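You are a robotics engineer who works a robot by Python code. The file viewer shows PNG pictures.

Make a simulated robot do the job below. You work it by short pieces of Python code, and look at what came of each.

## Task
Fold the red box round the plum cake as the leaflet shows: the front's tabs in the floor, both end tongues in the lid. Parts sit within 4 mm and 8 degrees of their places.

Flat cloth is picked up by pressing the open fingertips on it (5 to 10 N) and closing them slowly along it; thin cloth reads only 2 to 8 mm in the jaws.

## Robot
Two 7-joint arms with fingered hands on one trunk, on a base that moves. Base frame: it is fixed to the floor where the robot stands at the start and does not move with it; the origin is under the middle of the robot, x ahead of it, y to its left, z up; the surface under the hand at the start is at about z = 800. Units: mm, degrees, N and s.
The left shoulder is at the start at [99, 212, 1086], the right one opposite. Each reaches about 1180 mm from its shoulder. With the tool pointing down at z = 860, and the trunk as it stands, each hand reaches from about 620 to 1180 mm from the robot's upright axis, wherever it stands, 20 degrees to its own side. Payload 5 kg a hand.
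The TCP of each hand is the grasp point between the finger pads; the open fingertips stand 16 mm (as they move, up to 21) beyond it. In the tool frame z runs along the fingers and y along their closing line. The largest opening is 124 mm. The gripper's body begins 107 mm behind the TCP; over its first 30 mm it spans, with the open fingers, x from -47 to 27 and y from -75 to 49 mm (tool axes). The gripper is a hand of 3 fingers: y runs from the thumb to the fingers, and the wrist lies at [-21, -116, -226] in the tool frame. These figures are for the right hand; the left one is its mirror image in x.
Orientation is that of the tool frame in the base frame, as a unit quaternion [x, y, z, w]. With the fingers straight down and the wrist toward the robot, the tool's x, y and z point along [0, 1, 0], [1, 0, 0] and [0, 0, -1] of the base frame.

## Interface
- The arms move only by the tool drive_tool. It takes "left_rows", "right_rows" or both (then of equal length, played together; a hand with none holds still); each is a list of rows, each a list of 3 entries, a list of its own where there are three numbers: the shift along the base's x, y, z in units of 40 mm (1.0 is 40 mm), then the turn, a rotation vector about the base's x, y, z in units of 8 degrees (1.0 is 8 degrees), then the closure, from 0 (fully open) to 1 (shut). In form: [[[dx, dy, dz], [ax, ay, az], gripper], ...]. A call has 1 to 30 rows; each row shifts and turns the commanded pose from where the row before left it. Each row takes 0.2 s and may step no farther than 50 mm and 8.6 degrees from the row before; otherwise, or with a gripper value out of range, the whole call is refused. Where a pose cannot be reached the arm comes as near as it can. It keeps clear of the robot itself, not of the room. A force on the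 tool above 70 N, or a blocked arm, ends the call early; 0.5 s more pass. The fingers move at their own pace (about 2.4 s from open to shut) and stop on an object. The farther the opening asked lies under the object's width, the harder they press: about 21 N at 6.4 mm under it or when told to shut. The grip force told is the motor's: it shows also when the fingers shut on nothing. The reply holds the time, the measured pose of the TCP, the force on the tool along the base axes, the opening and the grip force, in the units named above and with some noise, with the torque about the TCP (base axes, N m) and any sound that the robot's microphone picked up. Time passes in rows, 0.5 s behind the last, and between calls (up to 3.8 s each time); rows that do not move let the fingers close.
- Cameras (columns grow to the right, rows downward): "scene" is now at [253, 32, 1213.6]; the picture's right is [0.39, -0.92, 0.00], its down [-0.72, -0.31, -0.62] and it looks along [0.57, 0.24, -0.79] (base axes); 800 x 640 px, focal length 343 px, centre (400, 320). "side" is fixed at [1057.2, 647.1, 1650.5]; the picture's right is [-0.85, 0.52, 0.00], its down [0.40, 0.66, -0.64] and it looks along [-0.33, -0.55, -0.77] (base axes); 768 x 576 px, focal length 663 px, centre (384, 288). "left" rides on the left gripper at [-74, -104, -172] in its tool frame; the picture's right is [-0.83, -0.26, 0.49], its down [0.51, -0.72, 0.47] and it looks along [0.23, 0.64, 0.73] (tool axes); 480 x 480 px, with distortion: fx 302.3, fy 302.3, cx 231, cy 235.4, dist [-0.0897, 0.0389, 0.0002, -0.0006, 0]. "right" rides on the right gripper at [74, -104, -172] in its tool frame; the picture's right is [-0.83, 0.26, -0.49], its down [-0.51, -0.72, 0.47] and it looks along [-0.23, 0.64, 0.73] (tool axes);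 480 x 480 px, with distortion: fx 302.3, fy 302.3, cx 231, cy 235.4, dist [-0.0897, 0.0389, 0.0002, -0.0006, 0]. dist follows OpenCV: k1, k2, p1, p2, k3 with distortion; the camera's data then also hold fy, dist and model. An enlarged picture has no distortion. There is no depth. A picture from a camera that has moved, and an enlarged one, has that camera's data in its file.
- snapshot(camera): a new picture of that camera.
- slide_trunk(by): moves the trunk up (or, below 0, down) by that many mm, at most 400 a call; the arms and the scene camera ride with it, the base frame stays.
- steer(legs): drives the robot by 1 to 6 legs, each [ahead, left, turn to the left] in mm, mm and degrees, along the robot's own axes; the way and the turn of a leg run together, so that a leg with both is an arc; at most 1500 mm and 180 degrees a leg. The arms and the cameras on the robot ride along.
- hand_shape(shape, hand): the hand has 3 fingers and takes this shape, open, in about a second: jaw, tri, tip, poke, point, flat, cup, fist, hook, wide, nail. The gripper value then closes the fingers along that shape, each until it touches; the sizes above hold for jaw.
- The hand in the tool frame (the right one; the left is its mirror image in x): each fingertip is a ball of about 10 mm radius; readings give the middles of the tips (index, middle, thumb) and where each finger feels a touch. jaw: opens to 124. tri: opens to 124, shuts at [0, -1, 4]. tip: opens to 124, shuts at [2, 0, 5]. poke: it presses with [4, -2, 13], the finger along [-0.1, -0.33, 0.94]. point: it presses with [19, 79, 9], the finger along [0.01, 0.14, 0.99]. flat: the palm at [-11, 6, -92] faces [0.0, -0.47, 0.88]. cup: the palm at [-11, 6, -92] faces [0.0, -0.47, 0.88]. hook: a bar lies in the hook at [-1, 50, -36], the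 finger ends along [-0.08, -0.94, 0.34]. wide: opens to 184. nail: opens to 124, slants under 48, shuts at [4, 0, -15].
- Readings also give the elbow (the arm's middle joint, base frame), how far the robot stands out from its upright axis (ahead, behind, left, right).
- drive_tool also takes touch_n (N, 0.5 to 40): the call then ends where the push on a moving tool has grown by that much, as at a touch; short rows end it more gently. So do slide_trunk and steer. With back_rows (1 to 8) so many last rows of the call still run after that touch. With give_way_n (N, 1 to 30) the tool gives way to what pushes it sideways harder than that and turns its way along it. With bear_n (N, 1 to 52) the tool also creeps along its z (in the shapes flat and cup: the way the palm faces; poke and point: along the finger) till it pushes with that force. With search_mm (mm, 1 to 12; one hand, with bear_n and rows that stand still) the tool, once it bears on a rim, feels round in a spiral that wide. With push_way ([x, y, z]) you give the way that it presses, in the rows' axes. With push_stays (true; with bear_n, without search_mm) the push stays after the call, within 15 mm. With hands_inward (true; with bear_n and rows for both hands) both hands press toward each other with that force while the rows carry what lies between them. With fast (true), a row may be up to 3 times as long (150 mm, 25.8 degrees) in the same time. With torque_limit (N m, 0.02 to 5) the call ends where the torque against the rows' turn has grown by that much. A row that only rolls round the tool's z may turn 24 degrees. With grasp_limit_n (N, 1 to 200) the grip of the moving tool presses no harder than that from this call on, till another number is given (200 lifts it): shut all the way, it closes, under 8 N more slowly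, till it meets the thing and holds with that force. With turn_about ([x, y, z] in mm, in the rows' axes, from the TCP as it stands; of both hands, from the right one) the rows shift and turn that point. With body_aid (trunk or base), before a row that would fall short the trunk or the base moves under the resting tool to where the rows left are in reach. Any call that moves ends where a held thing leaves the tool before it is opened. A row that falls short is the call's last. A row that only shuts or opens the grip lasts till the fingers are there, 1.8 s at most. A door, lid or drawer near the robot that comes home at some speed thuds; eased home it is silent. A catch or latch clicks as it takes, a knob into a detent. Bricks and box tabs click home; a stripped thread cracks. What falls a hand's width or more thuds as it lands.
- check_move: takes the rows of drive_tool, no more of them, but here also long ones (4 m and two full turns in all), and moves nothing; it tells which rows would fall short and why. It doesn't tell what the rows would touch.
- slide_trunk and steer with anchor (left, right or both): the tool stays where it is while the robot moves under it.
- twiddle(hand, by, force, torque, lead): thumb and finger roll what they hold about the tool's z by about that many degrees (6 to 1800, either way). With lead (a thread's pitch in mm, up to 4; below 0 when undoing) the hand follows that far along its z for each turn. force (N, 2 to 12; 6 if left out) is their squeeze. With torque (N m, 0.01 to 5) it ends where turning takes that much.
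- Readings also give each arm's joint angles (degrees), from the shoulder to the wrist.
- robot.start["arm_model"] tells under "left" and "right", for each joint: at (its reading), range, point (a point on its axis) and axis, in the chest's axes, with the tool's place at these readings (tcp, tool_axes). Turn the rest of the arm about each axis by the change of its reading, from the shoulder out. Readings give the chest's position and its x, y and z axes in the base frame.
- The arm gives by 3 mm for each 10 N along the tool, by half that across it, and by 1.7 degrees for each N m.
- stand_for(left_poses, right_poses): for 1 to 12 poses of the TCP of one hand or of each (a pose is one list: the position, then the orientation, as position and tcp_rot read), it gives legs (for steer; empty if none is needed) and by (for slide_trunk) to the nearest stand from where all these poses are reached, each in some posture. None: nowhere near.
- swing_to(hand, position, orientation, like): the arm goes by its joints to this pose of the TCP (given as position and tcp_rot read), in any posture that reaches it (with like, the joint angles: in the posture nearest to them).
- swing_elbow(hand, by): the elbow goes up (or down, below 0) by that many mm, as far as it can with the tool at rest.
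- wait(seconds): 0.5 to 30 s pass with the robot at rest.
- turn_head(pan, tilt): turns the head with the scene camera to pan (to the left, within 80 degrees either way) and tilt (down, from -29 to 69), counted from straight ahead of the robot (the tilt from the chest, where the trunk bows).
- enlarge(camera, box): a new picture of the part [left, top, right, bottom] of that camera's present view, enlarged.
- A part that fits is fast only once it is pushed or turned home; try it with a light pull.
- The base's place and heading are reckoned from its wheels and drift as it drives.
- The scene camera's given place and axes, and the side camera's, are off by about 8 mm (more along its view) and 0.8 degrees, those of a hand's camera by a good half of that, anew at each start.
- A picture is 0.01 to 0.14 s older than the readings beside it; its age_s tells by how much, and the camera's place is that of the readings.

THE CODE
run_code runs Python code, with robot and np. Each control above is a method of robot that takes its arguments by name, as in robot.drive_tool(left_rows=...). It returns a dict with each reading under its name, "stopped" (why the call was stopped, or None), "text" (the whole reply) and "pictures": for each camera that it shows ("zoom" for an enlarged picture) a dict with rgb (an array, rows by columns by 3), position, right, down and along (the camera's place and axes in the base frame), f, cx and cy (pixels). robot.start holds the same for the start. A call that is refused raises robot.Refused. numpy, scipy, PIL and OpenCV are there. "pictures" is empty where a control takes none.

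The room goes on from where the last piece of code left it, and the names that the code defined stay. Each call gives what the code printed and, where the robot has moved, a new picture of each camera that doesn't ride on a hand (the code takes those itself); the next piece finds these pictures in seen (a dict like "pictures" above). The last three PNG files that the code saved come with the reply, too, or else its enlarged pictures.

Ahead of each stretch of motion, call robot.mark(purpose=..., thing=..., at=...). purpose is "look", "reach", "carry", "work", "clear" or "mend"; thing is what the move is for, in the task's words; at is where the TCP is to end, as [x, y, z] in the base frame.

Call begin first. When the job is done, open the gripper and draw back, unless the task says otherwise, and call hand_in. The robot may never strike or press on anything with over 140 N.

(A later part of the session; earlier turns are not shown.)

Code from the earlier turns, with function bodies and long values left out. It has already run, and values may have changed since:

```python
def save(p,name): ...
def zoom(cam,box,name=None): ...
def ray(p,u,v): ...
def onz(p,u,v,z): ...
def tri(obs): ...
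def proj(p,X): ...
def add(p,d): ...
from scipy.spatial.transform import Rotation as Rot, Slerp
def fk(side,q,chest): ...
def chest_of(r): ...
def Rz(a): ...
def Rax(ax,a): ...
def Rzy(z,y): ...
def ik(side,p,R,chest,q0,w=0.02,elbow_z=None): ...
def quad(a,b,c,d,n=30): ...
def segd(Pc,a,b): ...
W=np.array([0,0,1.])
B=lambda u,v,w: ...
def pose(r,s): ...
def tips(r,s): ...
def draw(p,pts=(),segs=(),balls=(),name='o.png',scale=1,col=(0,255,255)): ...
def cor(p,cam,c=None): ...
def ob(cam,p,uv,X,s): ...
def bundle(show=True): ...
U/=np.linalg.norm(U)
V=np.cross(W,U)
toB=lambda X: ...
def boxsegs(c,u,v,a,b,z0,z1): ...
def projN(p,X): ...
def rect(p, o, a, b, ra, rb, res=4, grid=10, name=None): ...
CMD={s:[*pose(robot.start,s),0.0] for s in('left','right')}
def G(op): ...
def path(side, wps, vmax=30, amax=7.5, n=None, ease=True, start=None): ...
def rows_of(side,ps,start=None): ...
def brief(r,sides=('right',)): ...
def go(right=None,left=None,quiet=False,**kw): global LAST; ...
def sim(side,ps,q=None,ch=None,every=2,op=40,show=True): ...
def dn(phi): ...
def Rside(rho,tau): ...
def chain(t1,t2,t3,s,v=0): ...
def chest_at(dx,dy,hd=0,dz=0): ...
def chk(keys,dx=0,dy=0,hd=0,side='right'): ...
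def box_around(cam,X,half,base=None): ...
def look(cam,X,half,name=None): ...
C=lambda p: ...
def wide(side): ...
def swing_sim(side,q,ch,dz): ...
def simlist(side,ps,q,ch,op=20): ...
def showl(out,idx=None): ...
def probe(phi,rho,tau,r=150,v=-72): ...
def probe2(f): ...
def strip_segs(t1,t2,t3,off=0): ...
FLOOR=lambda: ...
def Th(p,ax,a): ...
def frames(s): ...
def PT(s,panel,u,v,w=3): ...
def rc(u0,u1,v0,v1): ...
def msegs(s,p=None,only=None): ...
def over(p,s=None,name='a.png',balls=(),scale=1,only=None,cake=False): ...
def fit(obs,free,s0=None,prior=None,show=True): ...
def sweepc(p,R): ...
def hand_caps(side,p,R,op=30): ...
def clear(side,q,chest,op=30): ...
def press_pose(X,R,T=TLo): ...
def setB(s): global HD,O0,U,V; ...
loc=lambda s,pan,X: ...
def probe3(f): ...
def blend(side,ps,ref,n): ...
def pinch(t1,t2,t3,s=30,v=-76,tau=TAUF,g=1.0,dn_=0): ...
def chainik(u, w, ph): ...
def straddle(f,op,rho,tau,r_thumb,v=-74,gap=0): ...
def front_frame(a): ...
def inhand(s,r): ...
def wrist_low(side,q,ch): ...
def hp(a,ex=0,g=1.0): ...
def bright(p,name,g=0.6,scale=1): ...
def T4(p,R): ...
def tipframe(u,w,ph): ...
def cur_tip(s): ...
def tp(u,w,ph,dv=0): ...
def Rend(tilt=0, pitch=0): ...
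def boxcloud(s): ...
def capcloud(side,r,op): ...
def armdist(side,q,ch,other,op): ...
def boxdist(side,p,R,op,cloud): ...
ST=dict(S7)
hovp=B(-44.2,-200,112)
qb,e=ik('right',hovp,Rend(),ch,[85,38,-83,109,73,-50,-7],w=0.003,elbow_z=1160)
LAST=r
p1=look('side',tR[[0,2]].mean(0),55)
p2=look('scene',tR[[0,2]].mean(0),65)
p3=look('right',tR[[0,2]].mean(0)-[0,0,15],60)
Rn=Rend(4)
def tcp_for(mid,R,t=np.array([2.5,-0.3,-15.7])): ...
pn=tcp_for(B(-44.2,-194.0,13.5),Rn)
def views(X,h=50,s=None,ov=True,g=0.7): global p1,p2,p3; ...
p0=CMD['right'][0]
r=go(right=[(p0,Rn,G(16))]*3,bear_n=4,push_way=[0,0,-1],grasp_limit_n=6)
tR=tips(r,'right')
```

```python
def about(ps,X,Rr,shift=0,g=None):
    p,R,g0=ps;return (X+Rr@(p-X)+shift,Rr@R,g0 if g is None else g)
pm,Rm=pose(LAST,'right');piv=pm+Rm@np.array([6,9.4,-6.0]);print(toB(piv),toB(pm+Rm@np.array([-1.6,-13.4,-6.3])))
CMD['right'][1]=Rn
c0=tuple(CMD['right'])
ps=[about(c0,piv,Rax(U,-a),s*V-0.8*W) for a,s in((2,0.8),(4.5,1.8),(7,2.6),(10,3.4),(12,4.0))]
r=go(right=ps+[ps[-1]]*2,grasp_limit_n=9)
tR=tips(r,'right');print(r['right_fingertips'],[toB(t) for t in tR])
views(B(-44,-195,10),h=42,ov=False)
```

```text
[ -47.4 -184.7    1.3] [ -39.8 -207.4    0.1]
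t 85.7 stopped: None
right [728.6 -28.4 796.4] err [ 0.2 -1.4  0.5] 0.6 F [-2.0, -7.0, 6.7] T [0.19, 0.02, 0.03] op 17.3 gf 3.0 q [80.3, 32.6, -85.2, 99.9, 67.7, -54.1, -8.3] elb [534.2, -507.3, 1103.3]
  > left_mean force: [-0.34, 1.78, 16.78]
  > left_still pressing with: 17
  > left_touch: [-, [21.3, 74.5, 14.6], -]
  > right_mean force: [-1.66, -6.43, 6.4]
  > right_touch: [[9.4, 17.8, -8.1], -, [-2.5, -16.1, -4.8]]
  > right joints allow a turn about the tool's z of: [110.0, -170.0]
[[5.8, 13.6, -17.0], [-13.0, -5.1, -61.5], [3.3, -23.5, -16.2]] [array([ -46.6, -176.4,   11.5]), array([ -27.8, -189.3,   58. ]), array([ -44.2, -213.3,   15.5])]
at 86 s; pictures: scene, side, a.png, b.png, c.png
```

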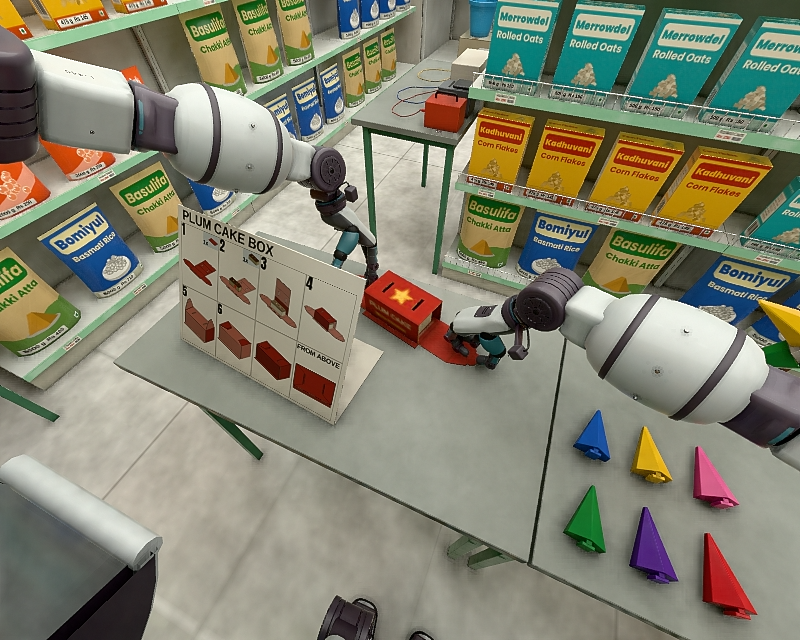

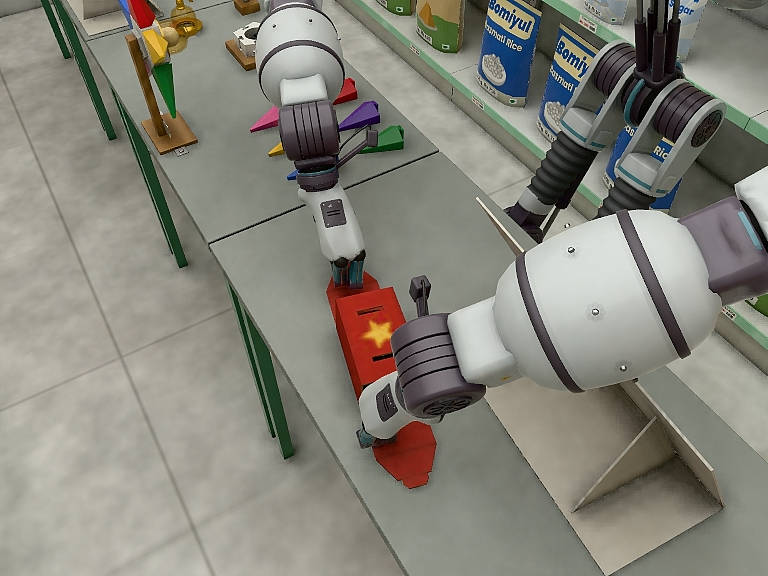

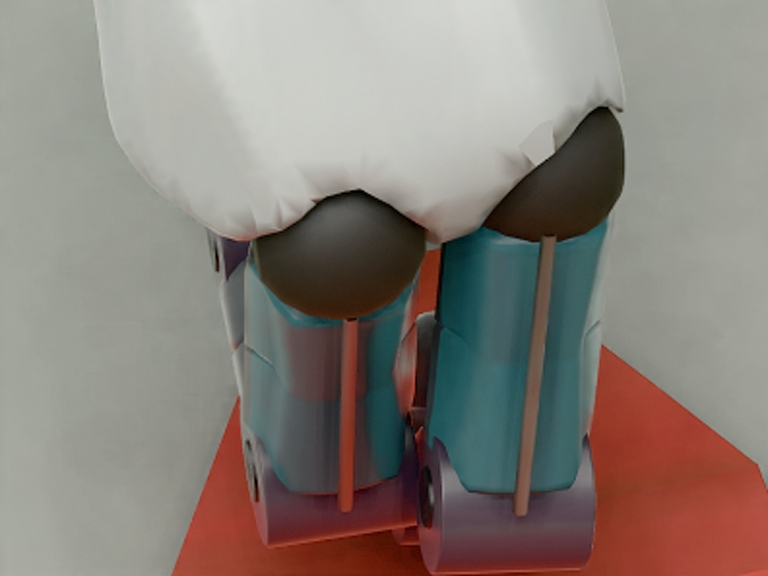

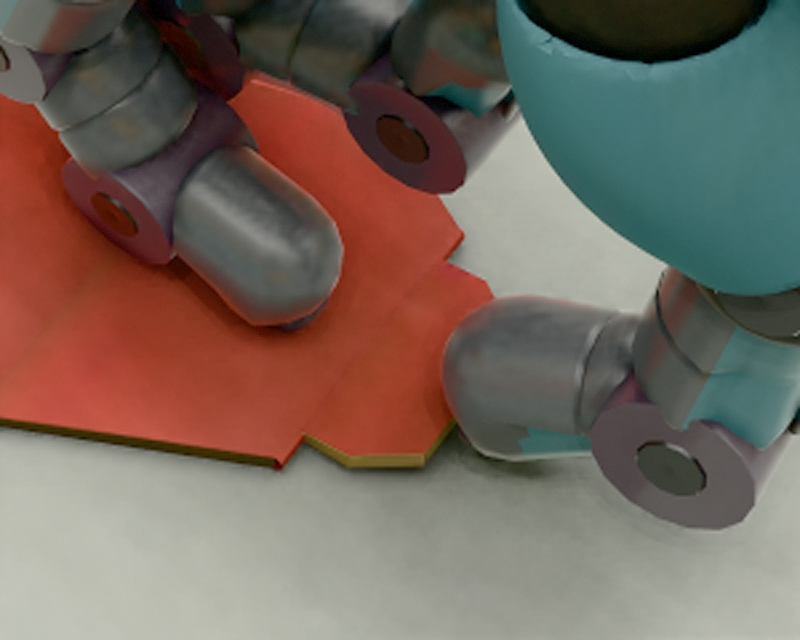

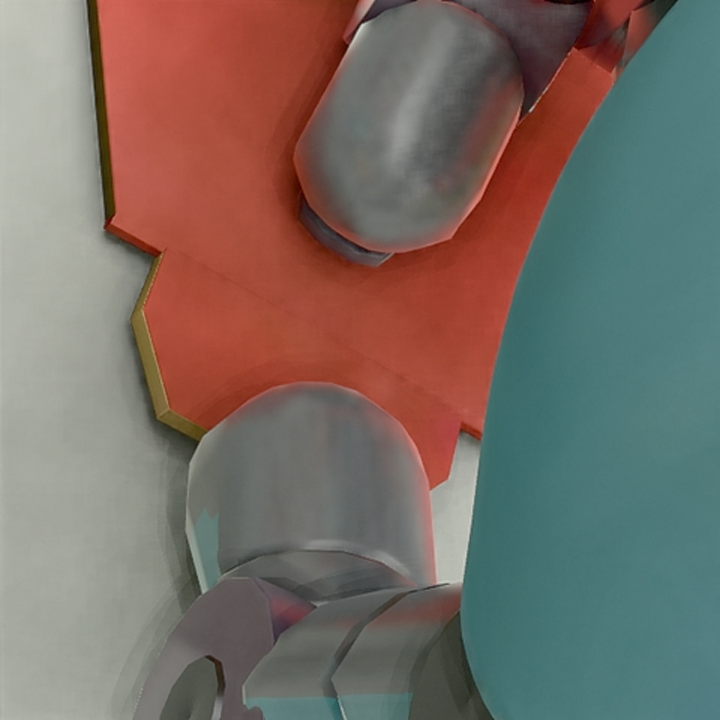

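```python
pm,Rm=pose(LAST,'right');piv=pm+Rm@np.array([6,17.8,-8.1]);c0=tuple(CMD['right'])
ps=[about(c0,piv,Rax(U,-a),s*V+w*W) for a,s,w in((1,1.2,0),(2.2,2.4,0.1),(3.5,3.4,0.3),(4.5,4.3,0.5))]
r=go(right=ps+[ps[-1]]*2,grasp_limit_n=14)
tR=tips(r,'right');print(r['right_fingertips'],[toB(t) for t in tR])
views(B(-44,-195,10),h=42,ov=False)
```

```text
t 87.3 stopped: None
right [728.8 -27.2 799.5] err [-0.7 -3.9  1.7] 0.6 F [-3.5, -11.3, 8.4] T [0.35, -0.07, -0.04] op 16.8 gf 3.7 q [81.9, 30.4, -86.1, 98.7, 67.1, -58.6, -6.3] elb [546.2, -489.7, 1111.5]
  > left_mean force: [-0.19, 3.51, 16.08]
  > left_still pressing with: 17
  > left_touch: [-, [21.8, 74.8, 15.1], -]
  > right_mean force: [-3.57, -11.84, 8.55]
  > right_touch: [[4.3, 34.7, -12.6], -, [-2.3, -18.3, -3.2]]
  > right joints allow a turn about the tool's z of: [160.0, -170.0]
[[5.8, 13.6, -17.0], [-13.6, -3.6, -63.5], [3.0, -24.6, -13.8]] [array([ -46.8, -174.1,   13.3]), array([ -27.5, -181.4,   62.4]), array([ -44.1, -212.1,   18.1])]
at 87 s; pictures: scene, side, a.png, b.png, c.png
```

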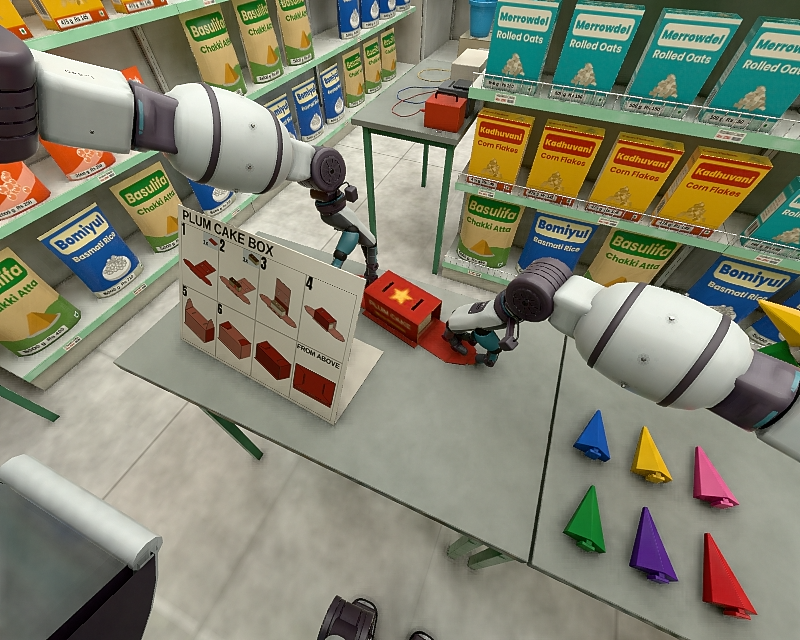

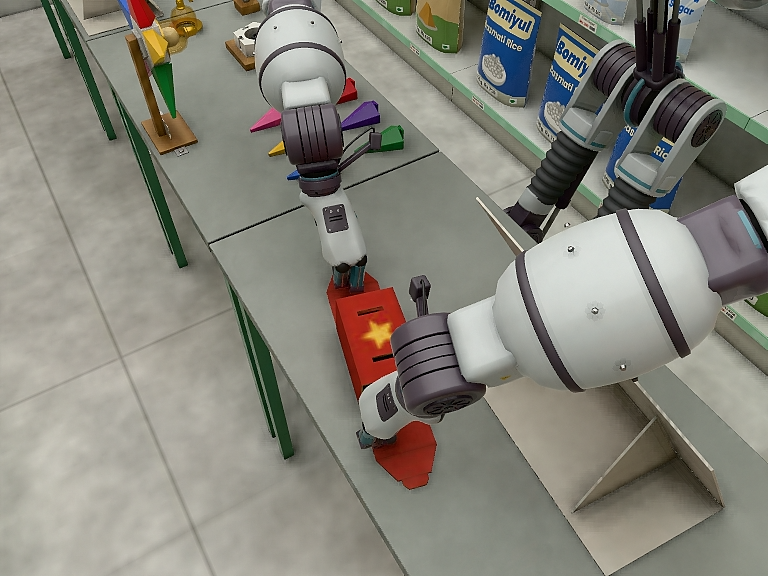

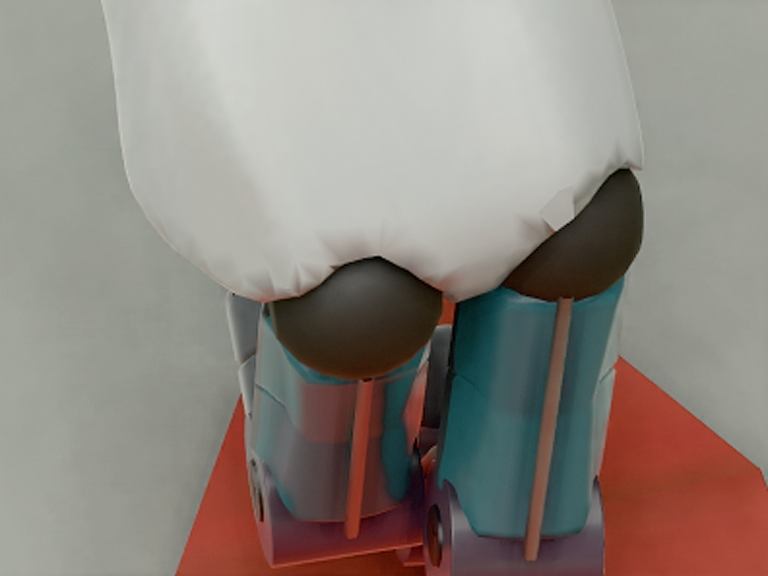

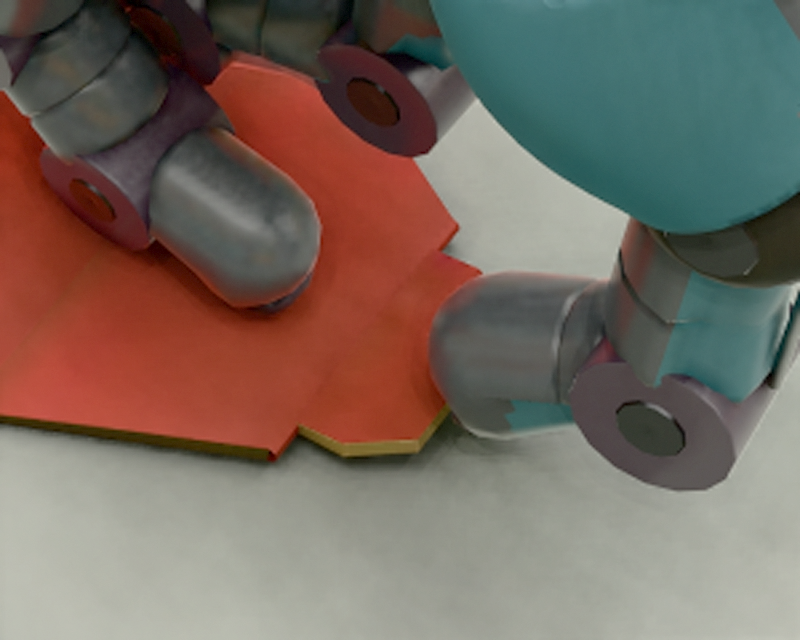

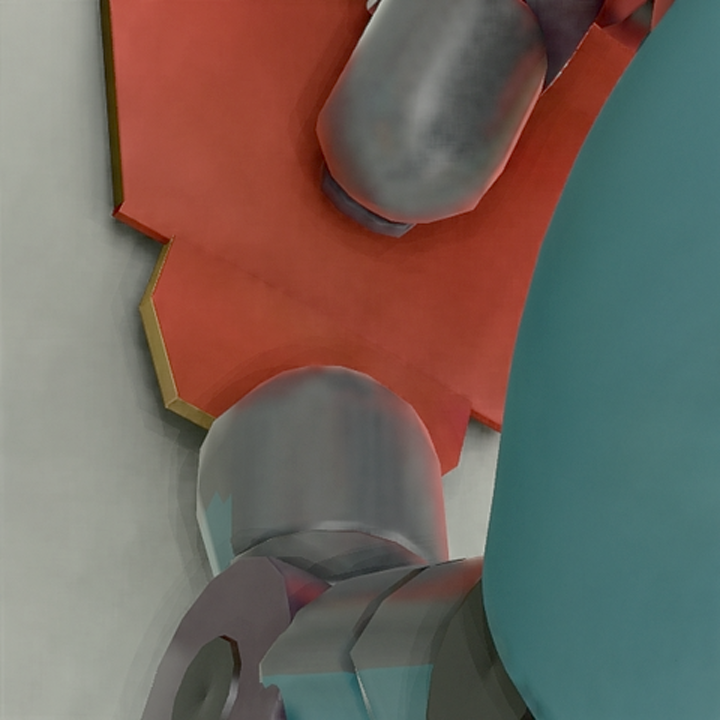

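```python
c0=tuple(CMD['right'])
ps=[(c0[0]+s*V+w*W,c0[1],c0[2]) for s,w in((0.6,1.0),(1.3,2.0),(2.2,2.8),(3.2,3.4))]
r=go(right=ps+[ps[-1]]*2)
tR=tips(r,'right');print(r['right_fingertips'],[toB(t) for t in tR])
views(B(-44,-190,10),h=45,ov=False)
```

```text
t 89.0 stopped: None
right [729.7 -21.9 801.4] err [-0.6 -1.7  0.2] 0.2 F [-3.4, -12.2, 3.3] T [0.09, -0.03, 0.01] op 17.6 gf 5.3 q [82.1, 29.8, -86.1, 98.5, 67.1, -59.3, -6.0] elb [548.7, -487.8, 1109.3]
  > left_mean force: [1.08, 4.78, 16.07]
  > left_still pressing with: 17
  > left_touch: [-, [21.8, 73.6, 15.2], -]
  > right_mean force: [-4.02, -11.84, 3.1]
  > right_touch: [[4.0, 36.8, -9.8], -, [-1.9, -18.6, -3.2]]
  > right joints allow a turn about the tool's z of: [160.0, -170.0]
[[6.0, 15.7, -15.6], [-12.7, -4.3, -67.7], [4.8, -26.0, -13.3]] [array([ -47.5, -166.9,   13.3]), array([ -28.9, -175.3,   68.5]), array([ -46.4, -208.1,   20. ])]
at 89 s; pictures: scene, side, a.png, b.png, c.png
```

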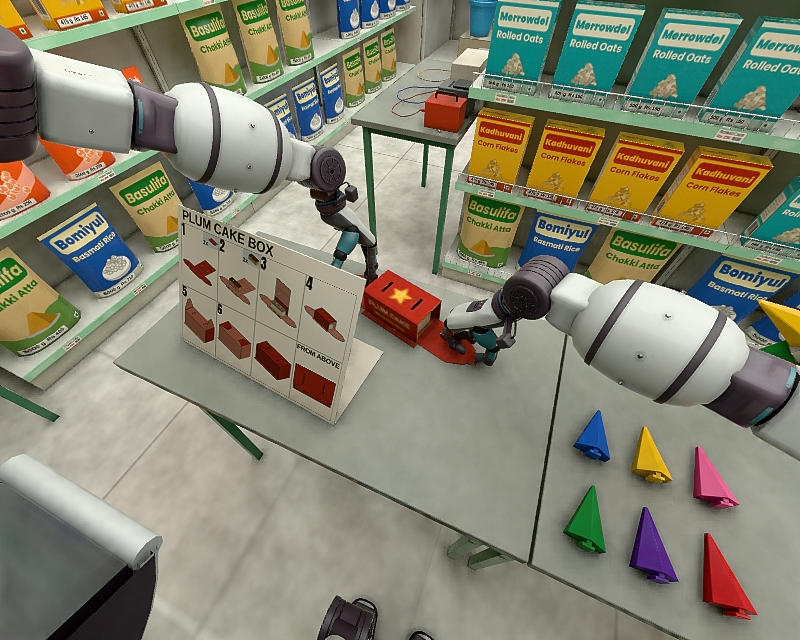

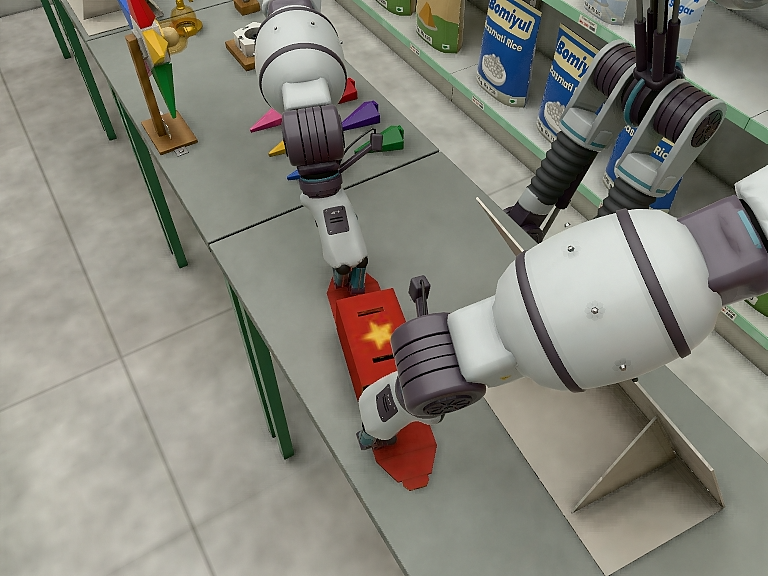

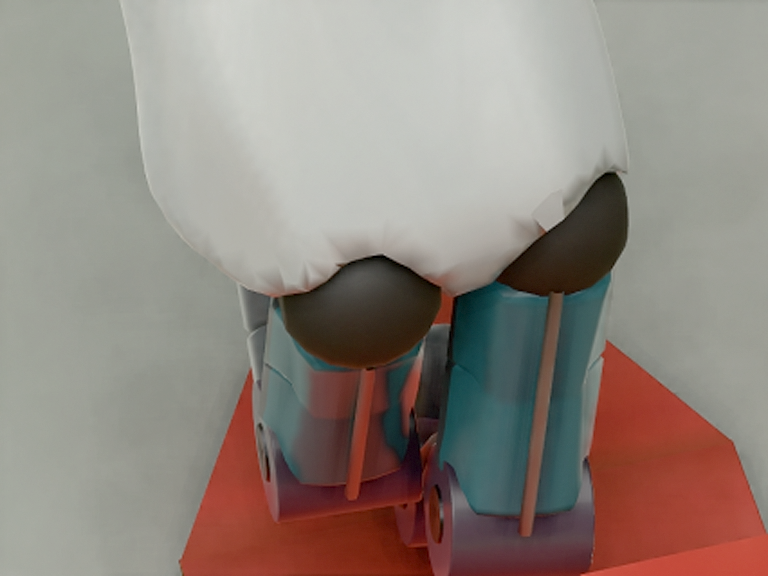

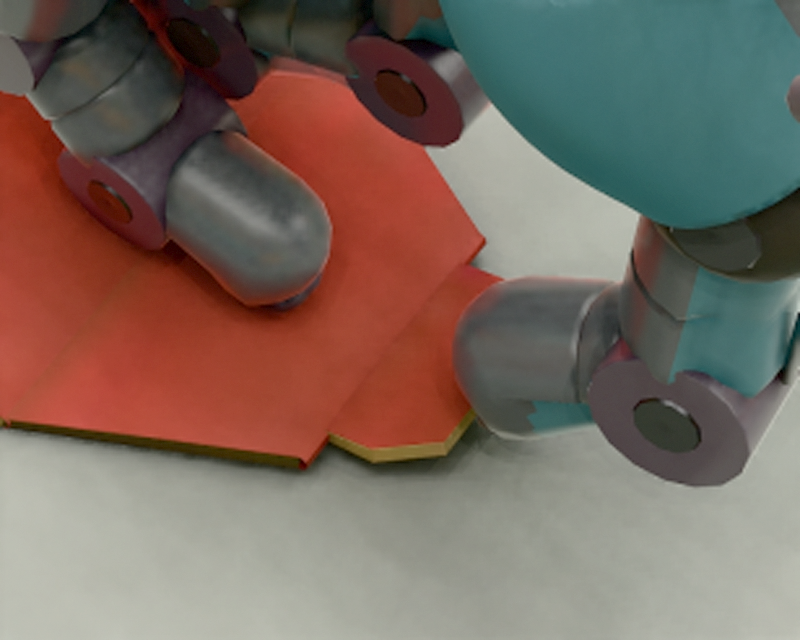

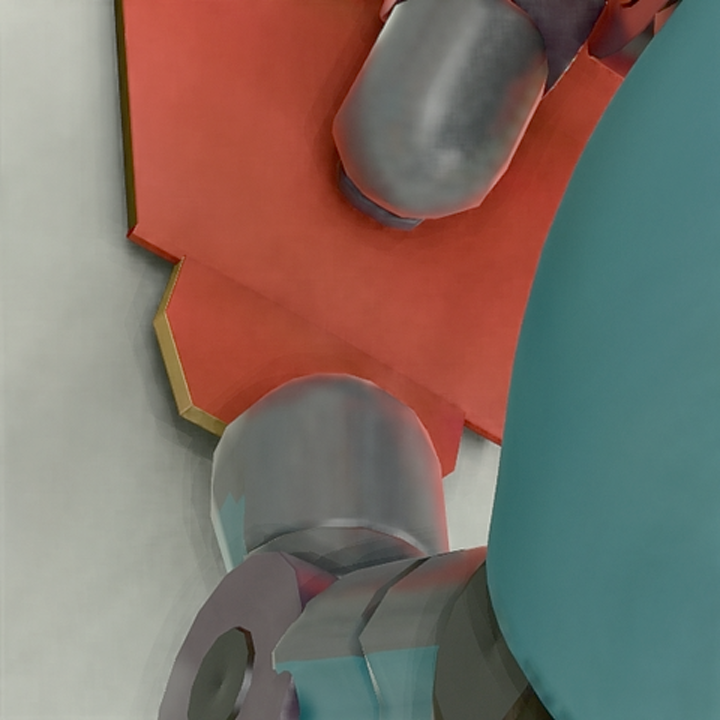

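```python
c0=tuple(CMD['right'])
ps=[(c0[0]+s*V+w*W,c0[1],c0[2]) for s,w in((-1.0,1.2),(-1.6,2.6),(-1.8,4.0),(-1.4,5.3),(-0.6,6.3))]
r=go(right=ps+[ps[-1]]*2)
tR=tips(r,'right');print(r['right_fingertips'],[toB(t) for t in tR])
views(B(-44,-187,14),h=45,ov=False)
```

```text
t 90.4 stopped: stopped in row 5 (right hand): the held thing left the tool; the commanded pose is now the measured one
right [728.3 -22.5 804.2] err [-1.9 -1.8 -3.3] 0.2 F [0.5, -0.2, -0.5] T [-0.01, -0.01, -0.01] op 17.7 gf 0.1 q [82.2, 30.1, -86.0, 99.0, 67.2, -59.5, -6.0] elb [548.8, -487.4, 1112.5]
  > left_still pressing with: 17
  > left_touch: [-, [20.3, 74.5, 15.8], -]
  > right joints allow a turn about the tool's z of: [160.0, -170.0]
  > stopped in row 5 (right hand): the held thing left the tool; the commanded pose is now the measured one
[[5.4, 17.9, -14.4], [-13.4, -4.8, -58.3], [2.0, -16.3, -17.6]] [array([ -48.1, -165.9,   14.4]), array([ -29.4, -178.7,   62.2]), array([ -44.8, -198.7,   24.9])]
at 90 s; pictures: scene, side, a.png, b.png, c.png
```

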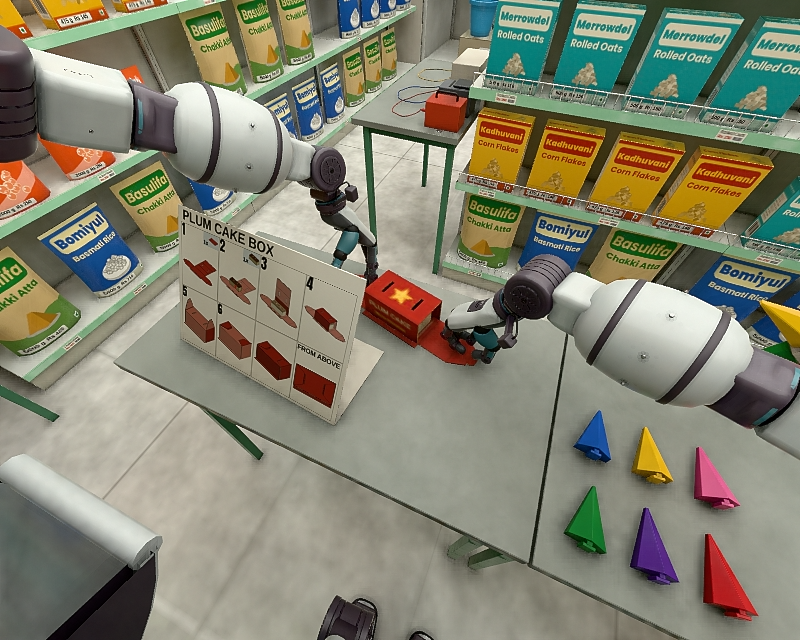

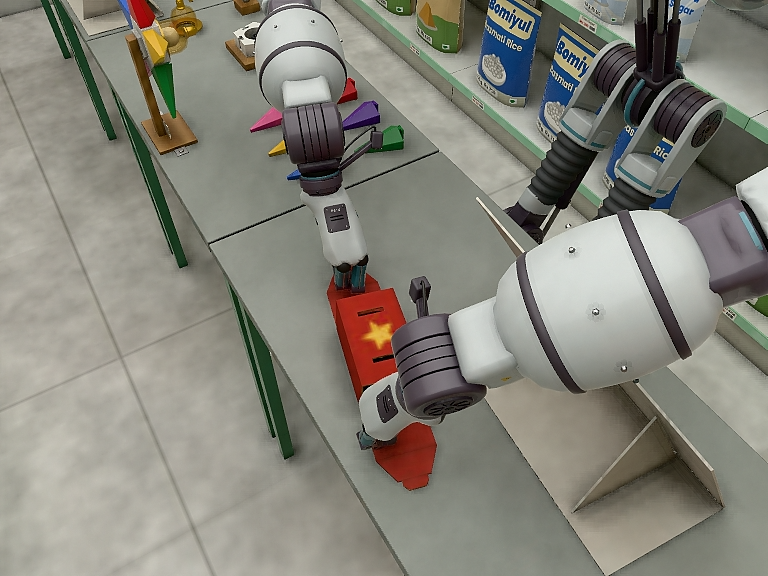

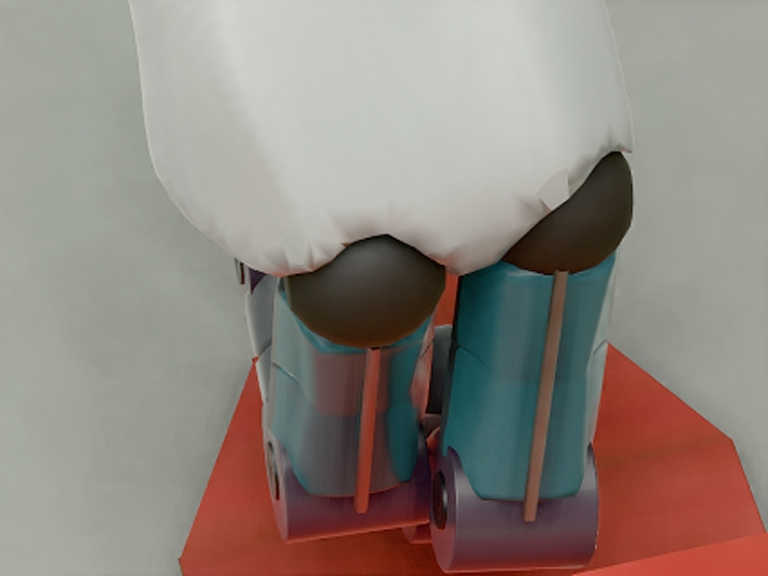

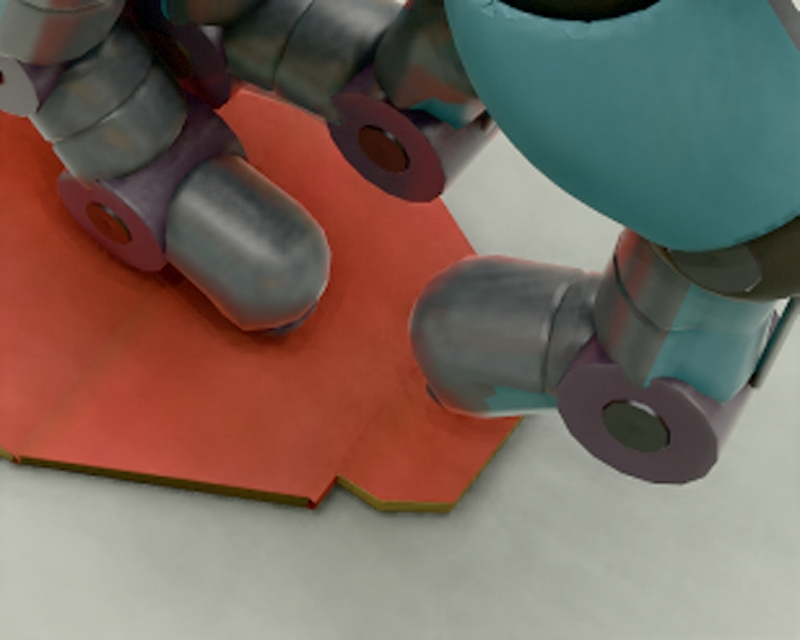

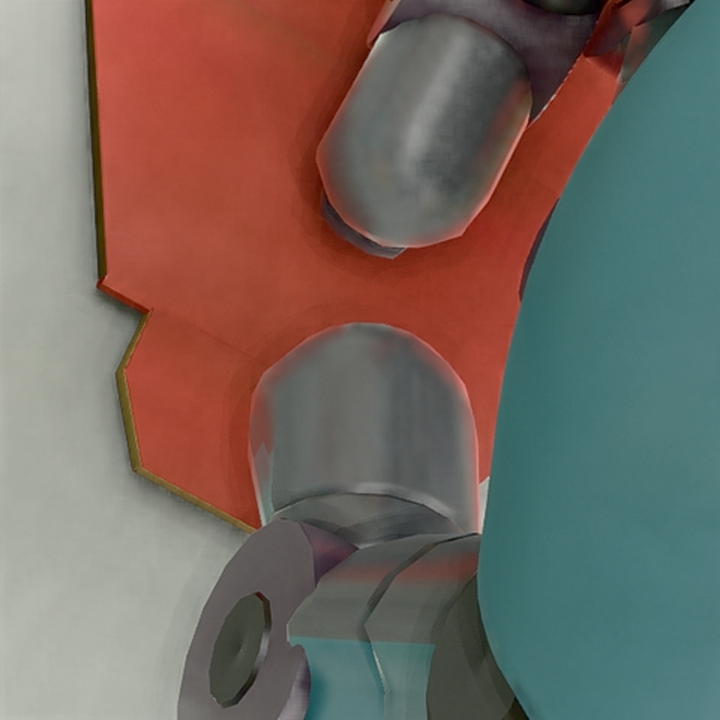

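```python
pw=look('scene',B(-44,-60,30),125);ps_=look('side',B(-44,-40,40),100)
over(pw,ST,'a.png');over(ps_,ST,'b.png');
obs=[(p2,(313,501),'flapr',(-68,-192,3)),(p2,(20,457),'endr',(-88.2,-155,3)),(p2,(338,477),'flapr',(-62.4,-192,3))]
Sx=fit(obs,'x y',ST);print(toB(np.array([Sx['x'],Sx['y'],800])))
```

```text
{'x': 818.3, 'y': 148.3} res [4, 2, -6, -1, 0, -1]
[-1.   1.9  0. ]
at 90 s; pictures: a.png, b.png
```

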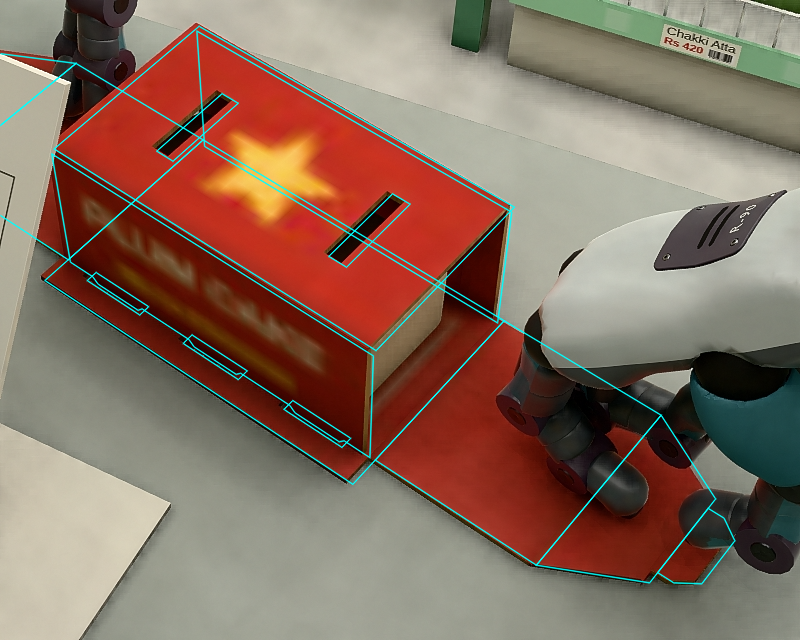

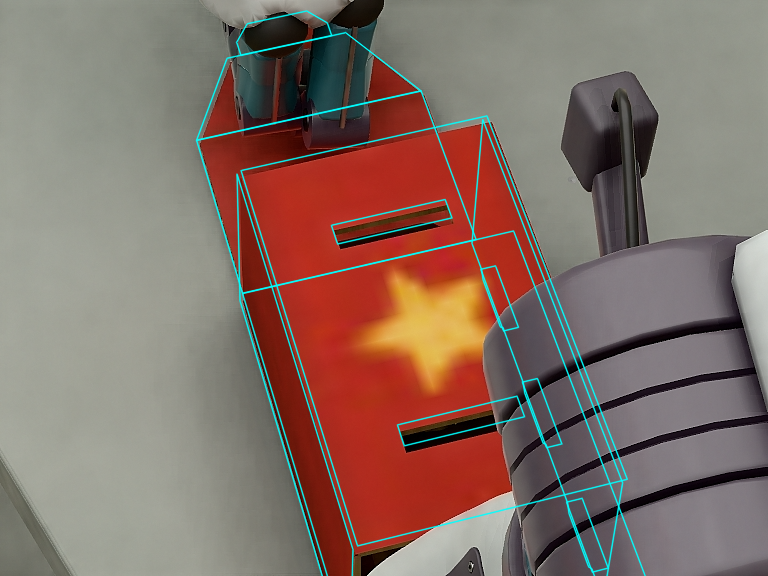

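```python
ST=dict(ST,x=818.5,y=148.2);setB(ST)
Rn=Rend(6.5);TH=np.array([2.3,-28.3,-15.8])
thp=lambda u,v,w,R,t=TH:B(u,v,w)-R@t
robot.mark(purpose='mend',thing='right end tongue',at=thp(-44.2,-213,10,Rn).round().tolist())
c0=tuple(CMD['right'])
ps=path('right',[(c0[0]+5*W-3*V,Rend(-8),G(28)),(thp(-44.2,-219.5,21,Rn),Rend(4),G(36)),(thp(-44.2,-220,14,Rn),Rn,G(36))],n=7)
r=go(right=ps)
p0=CMD['right'][0]
r=go(right=[(p0,Rn,G(36))]*4,bear_n=4,push_way=[0,0,-1])
print([toB(t) for t in tips(r,'right')])
p0=CMD['right'][0];CMD['right'][1]=Rn
r=go(right=[(p0+s*V,Rn,G(36)) for s in(2,4,6,7.5,8.5,8.5,8.5)],bear_n=4,push_way=[0,0,-1])
tR=tips(r,'right');print(r['right_fingertips'],[toB(t) for t in tR])
def touches(r,side='right'):
    p,R=pose(r,side);import re
    l=[x for x in r['text'].split('\n') if x.startswith(side+'_touch')]
    return [toB(p+R@np.array(list(map(float,m)))) for m in re.findall(r'\[(-?[\d.]+), (-?[\d.]+), (-?[\d.]+)\]',l[0])] if l else None
print(touches(r))
views(B(-44,-195,10),h=42,ov=False)
```

```text
t 92.3 stopped: None
right [728.6 -24.6 800.6] err [ 0.7 -0.5 -0.9] 0.1 F [-0.2, -0.5, 0.7] T [0.03, 0.0, 0.0] op 34.3 gf 0.1 q [74.3, 37.7, -80.7, 102.3, 71.0, -40.9, -16.2] elb [493.2, -542.8, 1080.7]
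  > left_still pressing with: 17
  > left_touch: [-, [21.4, 74.0, 13.9], -]
  > right joints allow a turn about the tool's z of: [160.0, -170.0]
t 93.4 stopped: None
right [728.5 -25.3 798.2] err [ 0.6 -1.2 -3.3] 0.2 F [0.2, -1.2, 6.0] T [-0.18, 0.06, 0.04] op 34.7 gf 0.0 q [74.0, 37.5, -80.7, 101.8, 70.9, -40.7, -16.5] elb [493.8, -542.9, 1081.4]
  > left_mean force: [0.25, 4.46, 17.13]
  > left_still pressing with: 17
  > left_touch: [-, [21.9, 75.7, 14.5], -]
  > right_mean force: [-0.47, -0.39, 1.09]
  > right_touch: [-, -, [3.2, -29.0, -6.2]]
  > right joints allow a turn about the tool's z of: [160.0, -170.0]
[array([ -45.1, -166. ,   14.9]), array([ -27.8, -201.8,   54.7]), array([ -44. , -221.1,   11.5])]
t 95.3 stopped: None
right [730.8 -18.8 797.8] err [ 0.1 -1.7 -0.4] 0.3 F [-2.1, -5.5, 3.5] T [-0.08, 0.04, -0.02] op 36.7 gf 0.0 q [74.2, 36.7, -80.6, 101.5, 70.4, -41.2, -15.8] elb [498.7, -535.4, 1079.5]
  > left_mean force: [0.17, 4.94, 17.68]
  > left_still pressing with: 17
  > left_touch: [-, [21.3, 75.2, 15.0], -]
  > right_mean force: [-1.86, -4.52, 3.97]
  > right_touch: [-, -, [-0.3, -26.5, -5.2]]
  > right joints allow a turn about the tool's z of: [160.0, -170.0]
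[[3.6, 27.8, -14.1], [-13.4, -4.3, -57.3], [2.5, -30.6, -16.3]] [array([ -44.1, -158.1,   14.8]), array([ -27.3, -194.8,   54.3]), array([ -43.1, -216.4,   10.6])]
[array([ -40.3, -211.1,    0.1])]
at 95 s; pictures: scene, side, a.png, b.png, c.png
```

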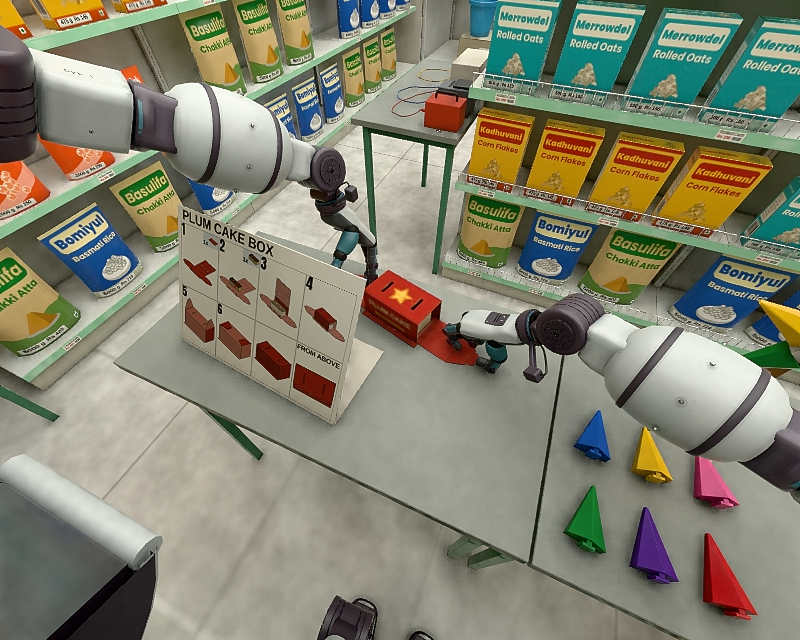

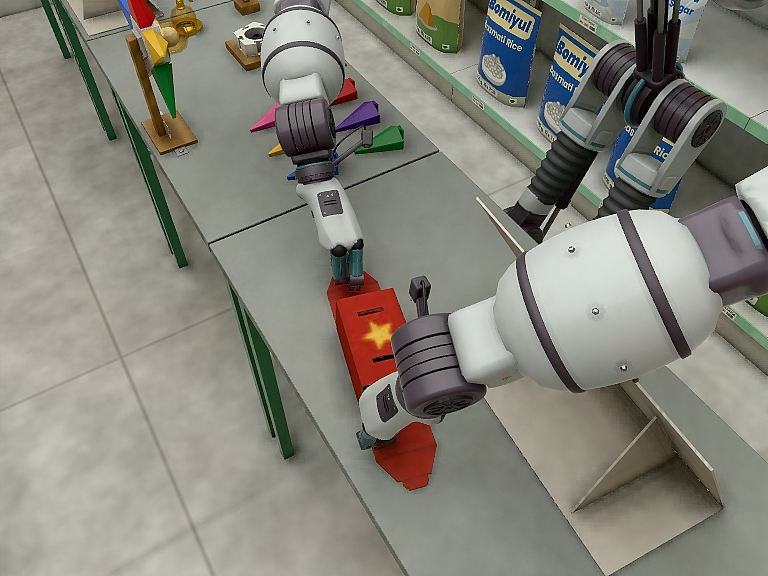

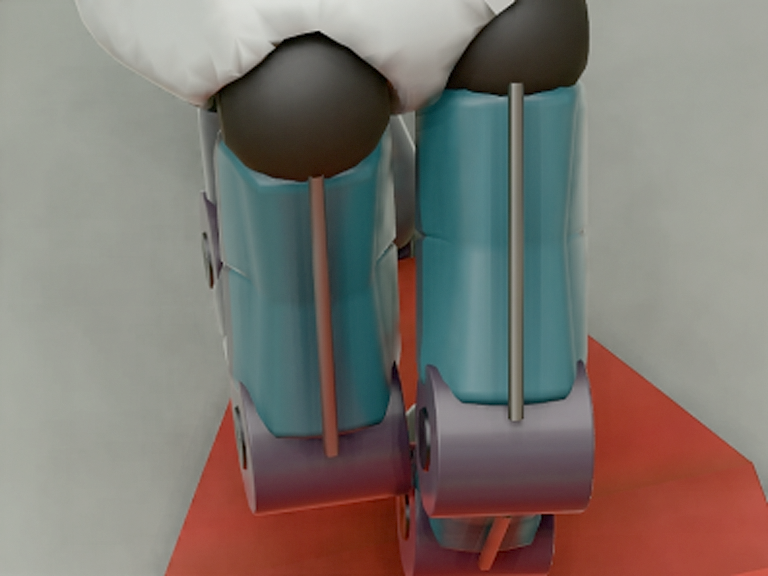

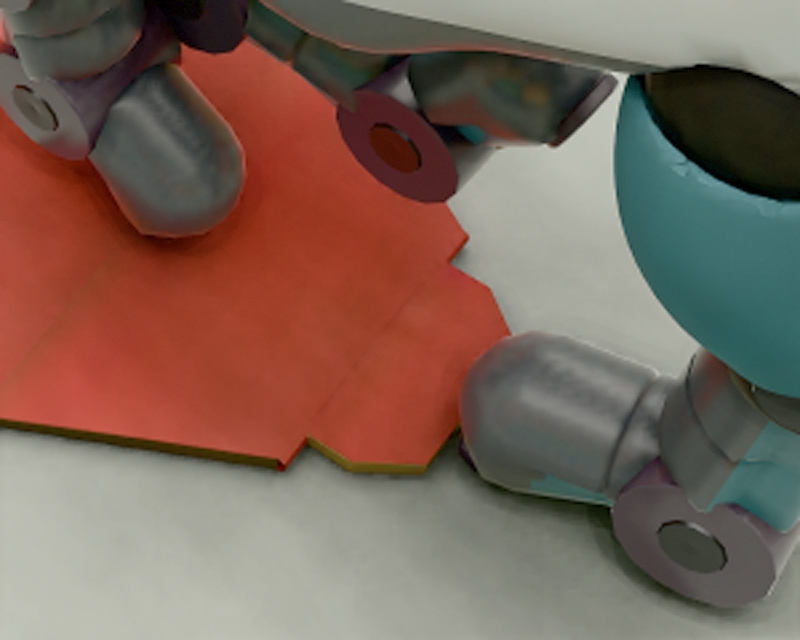

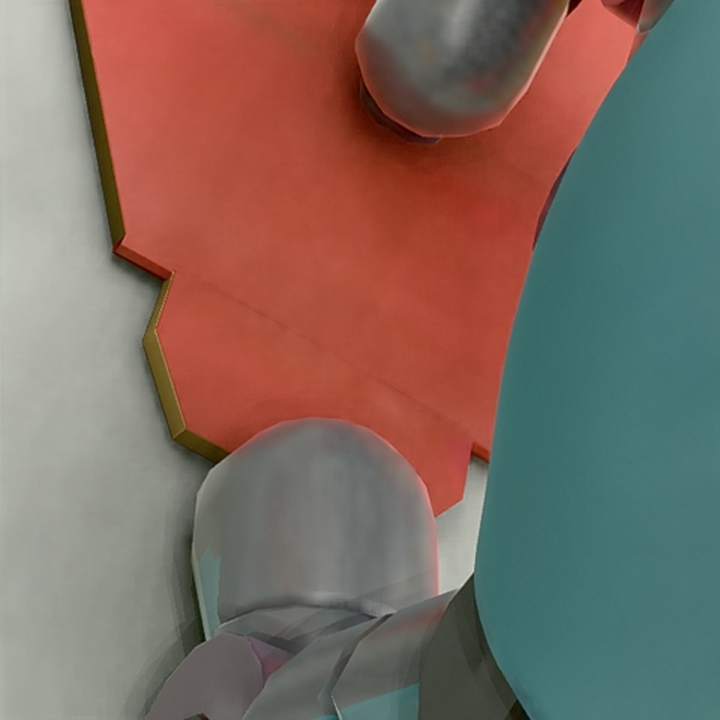

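```python
robot.mark(purpose='work',thing='right end of the red box',at=B(-44,-150,110).round().tolist())
CMD['right'][1]=Rn;c0=tuple(CMD['right']);A0=c0
arc=lambda a,R=127.3:(R*(1-np.cos(np.radians(a))))*V+R*np.sin(np.radians(a))*W
ps=[(c0[0]+arc(a)+1.0*W,Rn,G(36)) for a in(0.3,1.2,2.5,4,6,8.5,11,14)]
r=go(right=ps+[ps[-1]]*2)
tR=tips(r,'right');print(r['right_fingertips'],[toB(t) for t in tR],touches(r))
views(B(-44,-190,30),h=48,ov=False)
```

```text
t 97.6 stopped: None
right [731.6 -17.2 827.4] err [-0.2 -2.  -2.2] 0.2 F [-2.1, -7.1, 1.3] T [0.02, 0.02, -0.01] op 36.7 gf 0.1 q [75.6, 37.1, -79.5, 103.5, 70.7, -43.4, -14.0] elb [501.6, -542.5, 1088.2]
  > left_mean force: [0.5, 5.03, 18.17]
  > left_still pressing with: 17
  > left_touch: [-, [22.3, 75.5, 15.0], -]
  > right_mean force: [-1.8, -7.61, 1.23]
  > right_touch: [-, -, [-1.9, -21.5, -6.6]]
  > right joints allow a turn about the tool's z of: [120.0, -170.0]
[[3.6, 27.8, -14.1], [-13.4, -4.3, -57.3], [3.2, -28.6, -17.0]] [array([ -43.7, -156.4,   44.5]), array([ -26.9, -193.2,   83.9]), array([ -43.5, -212.8,   41.1])] [array([ -38.3, -204.6,   31.6])]
at 98 s; pictures: scene, side, a.png, b.png, c.png
```

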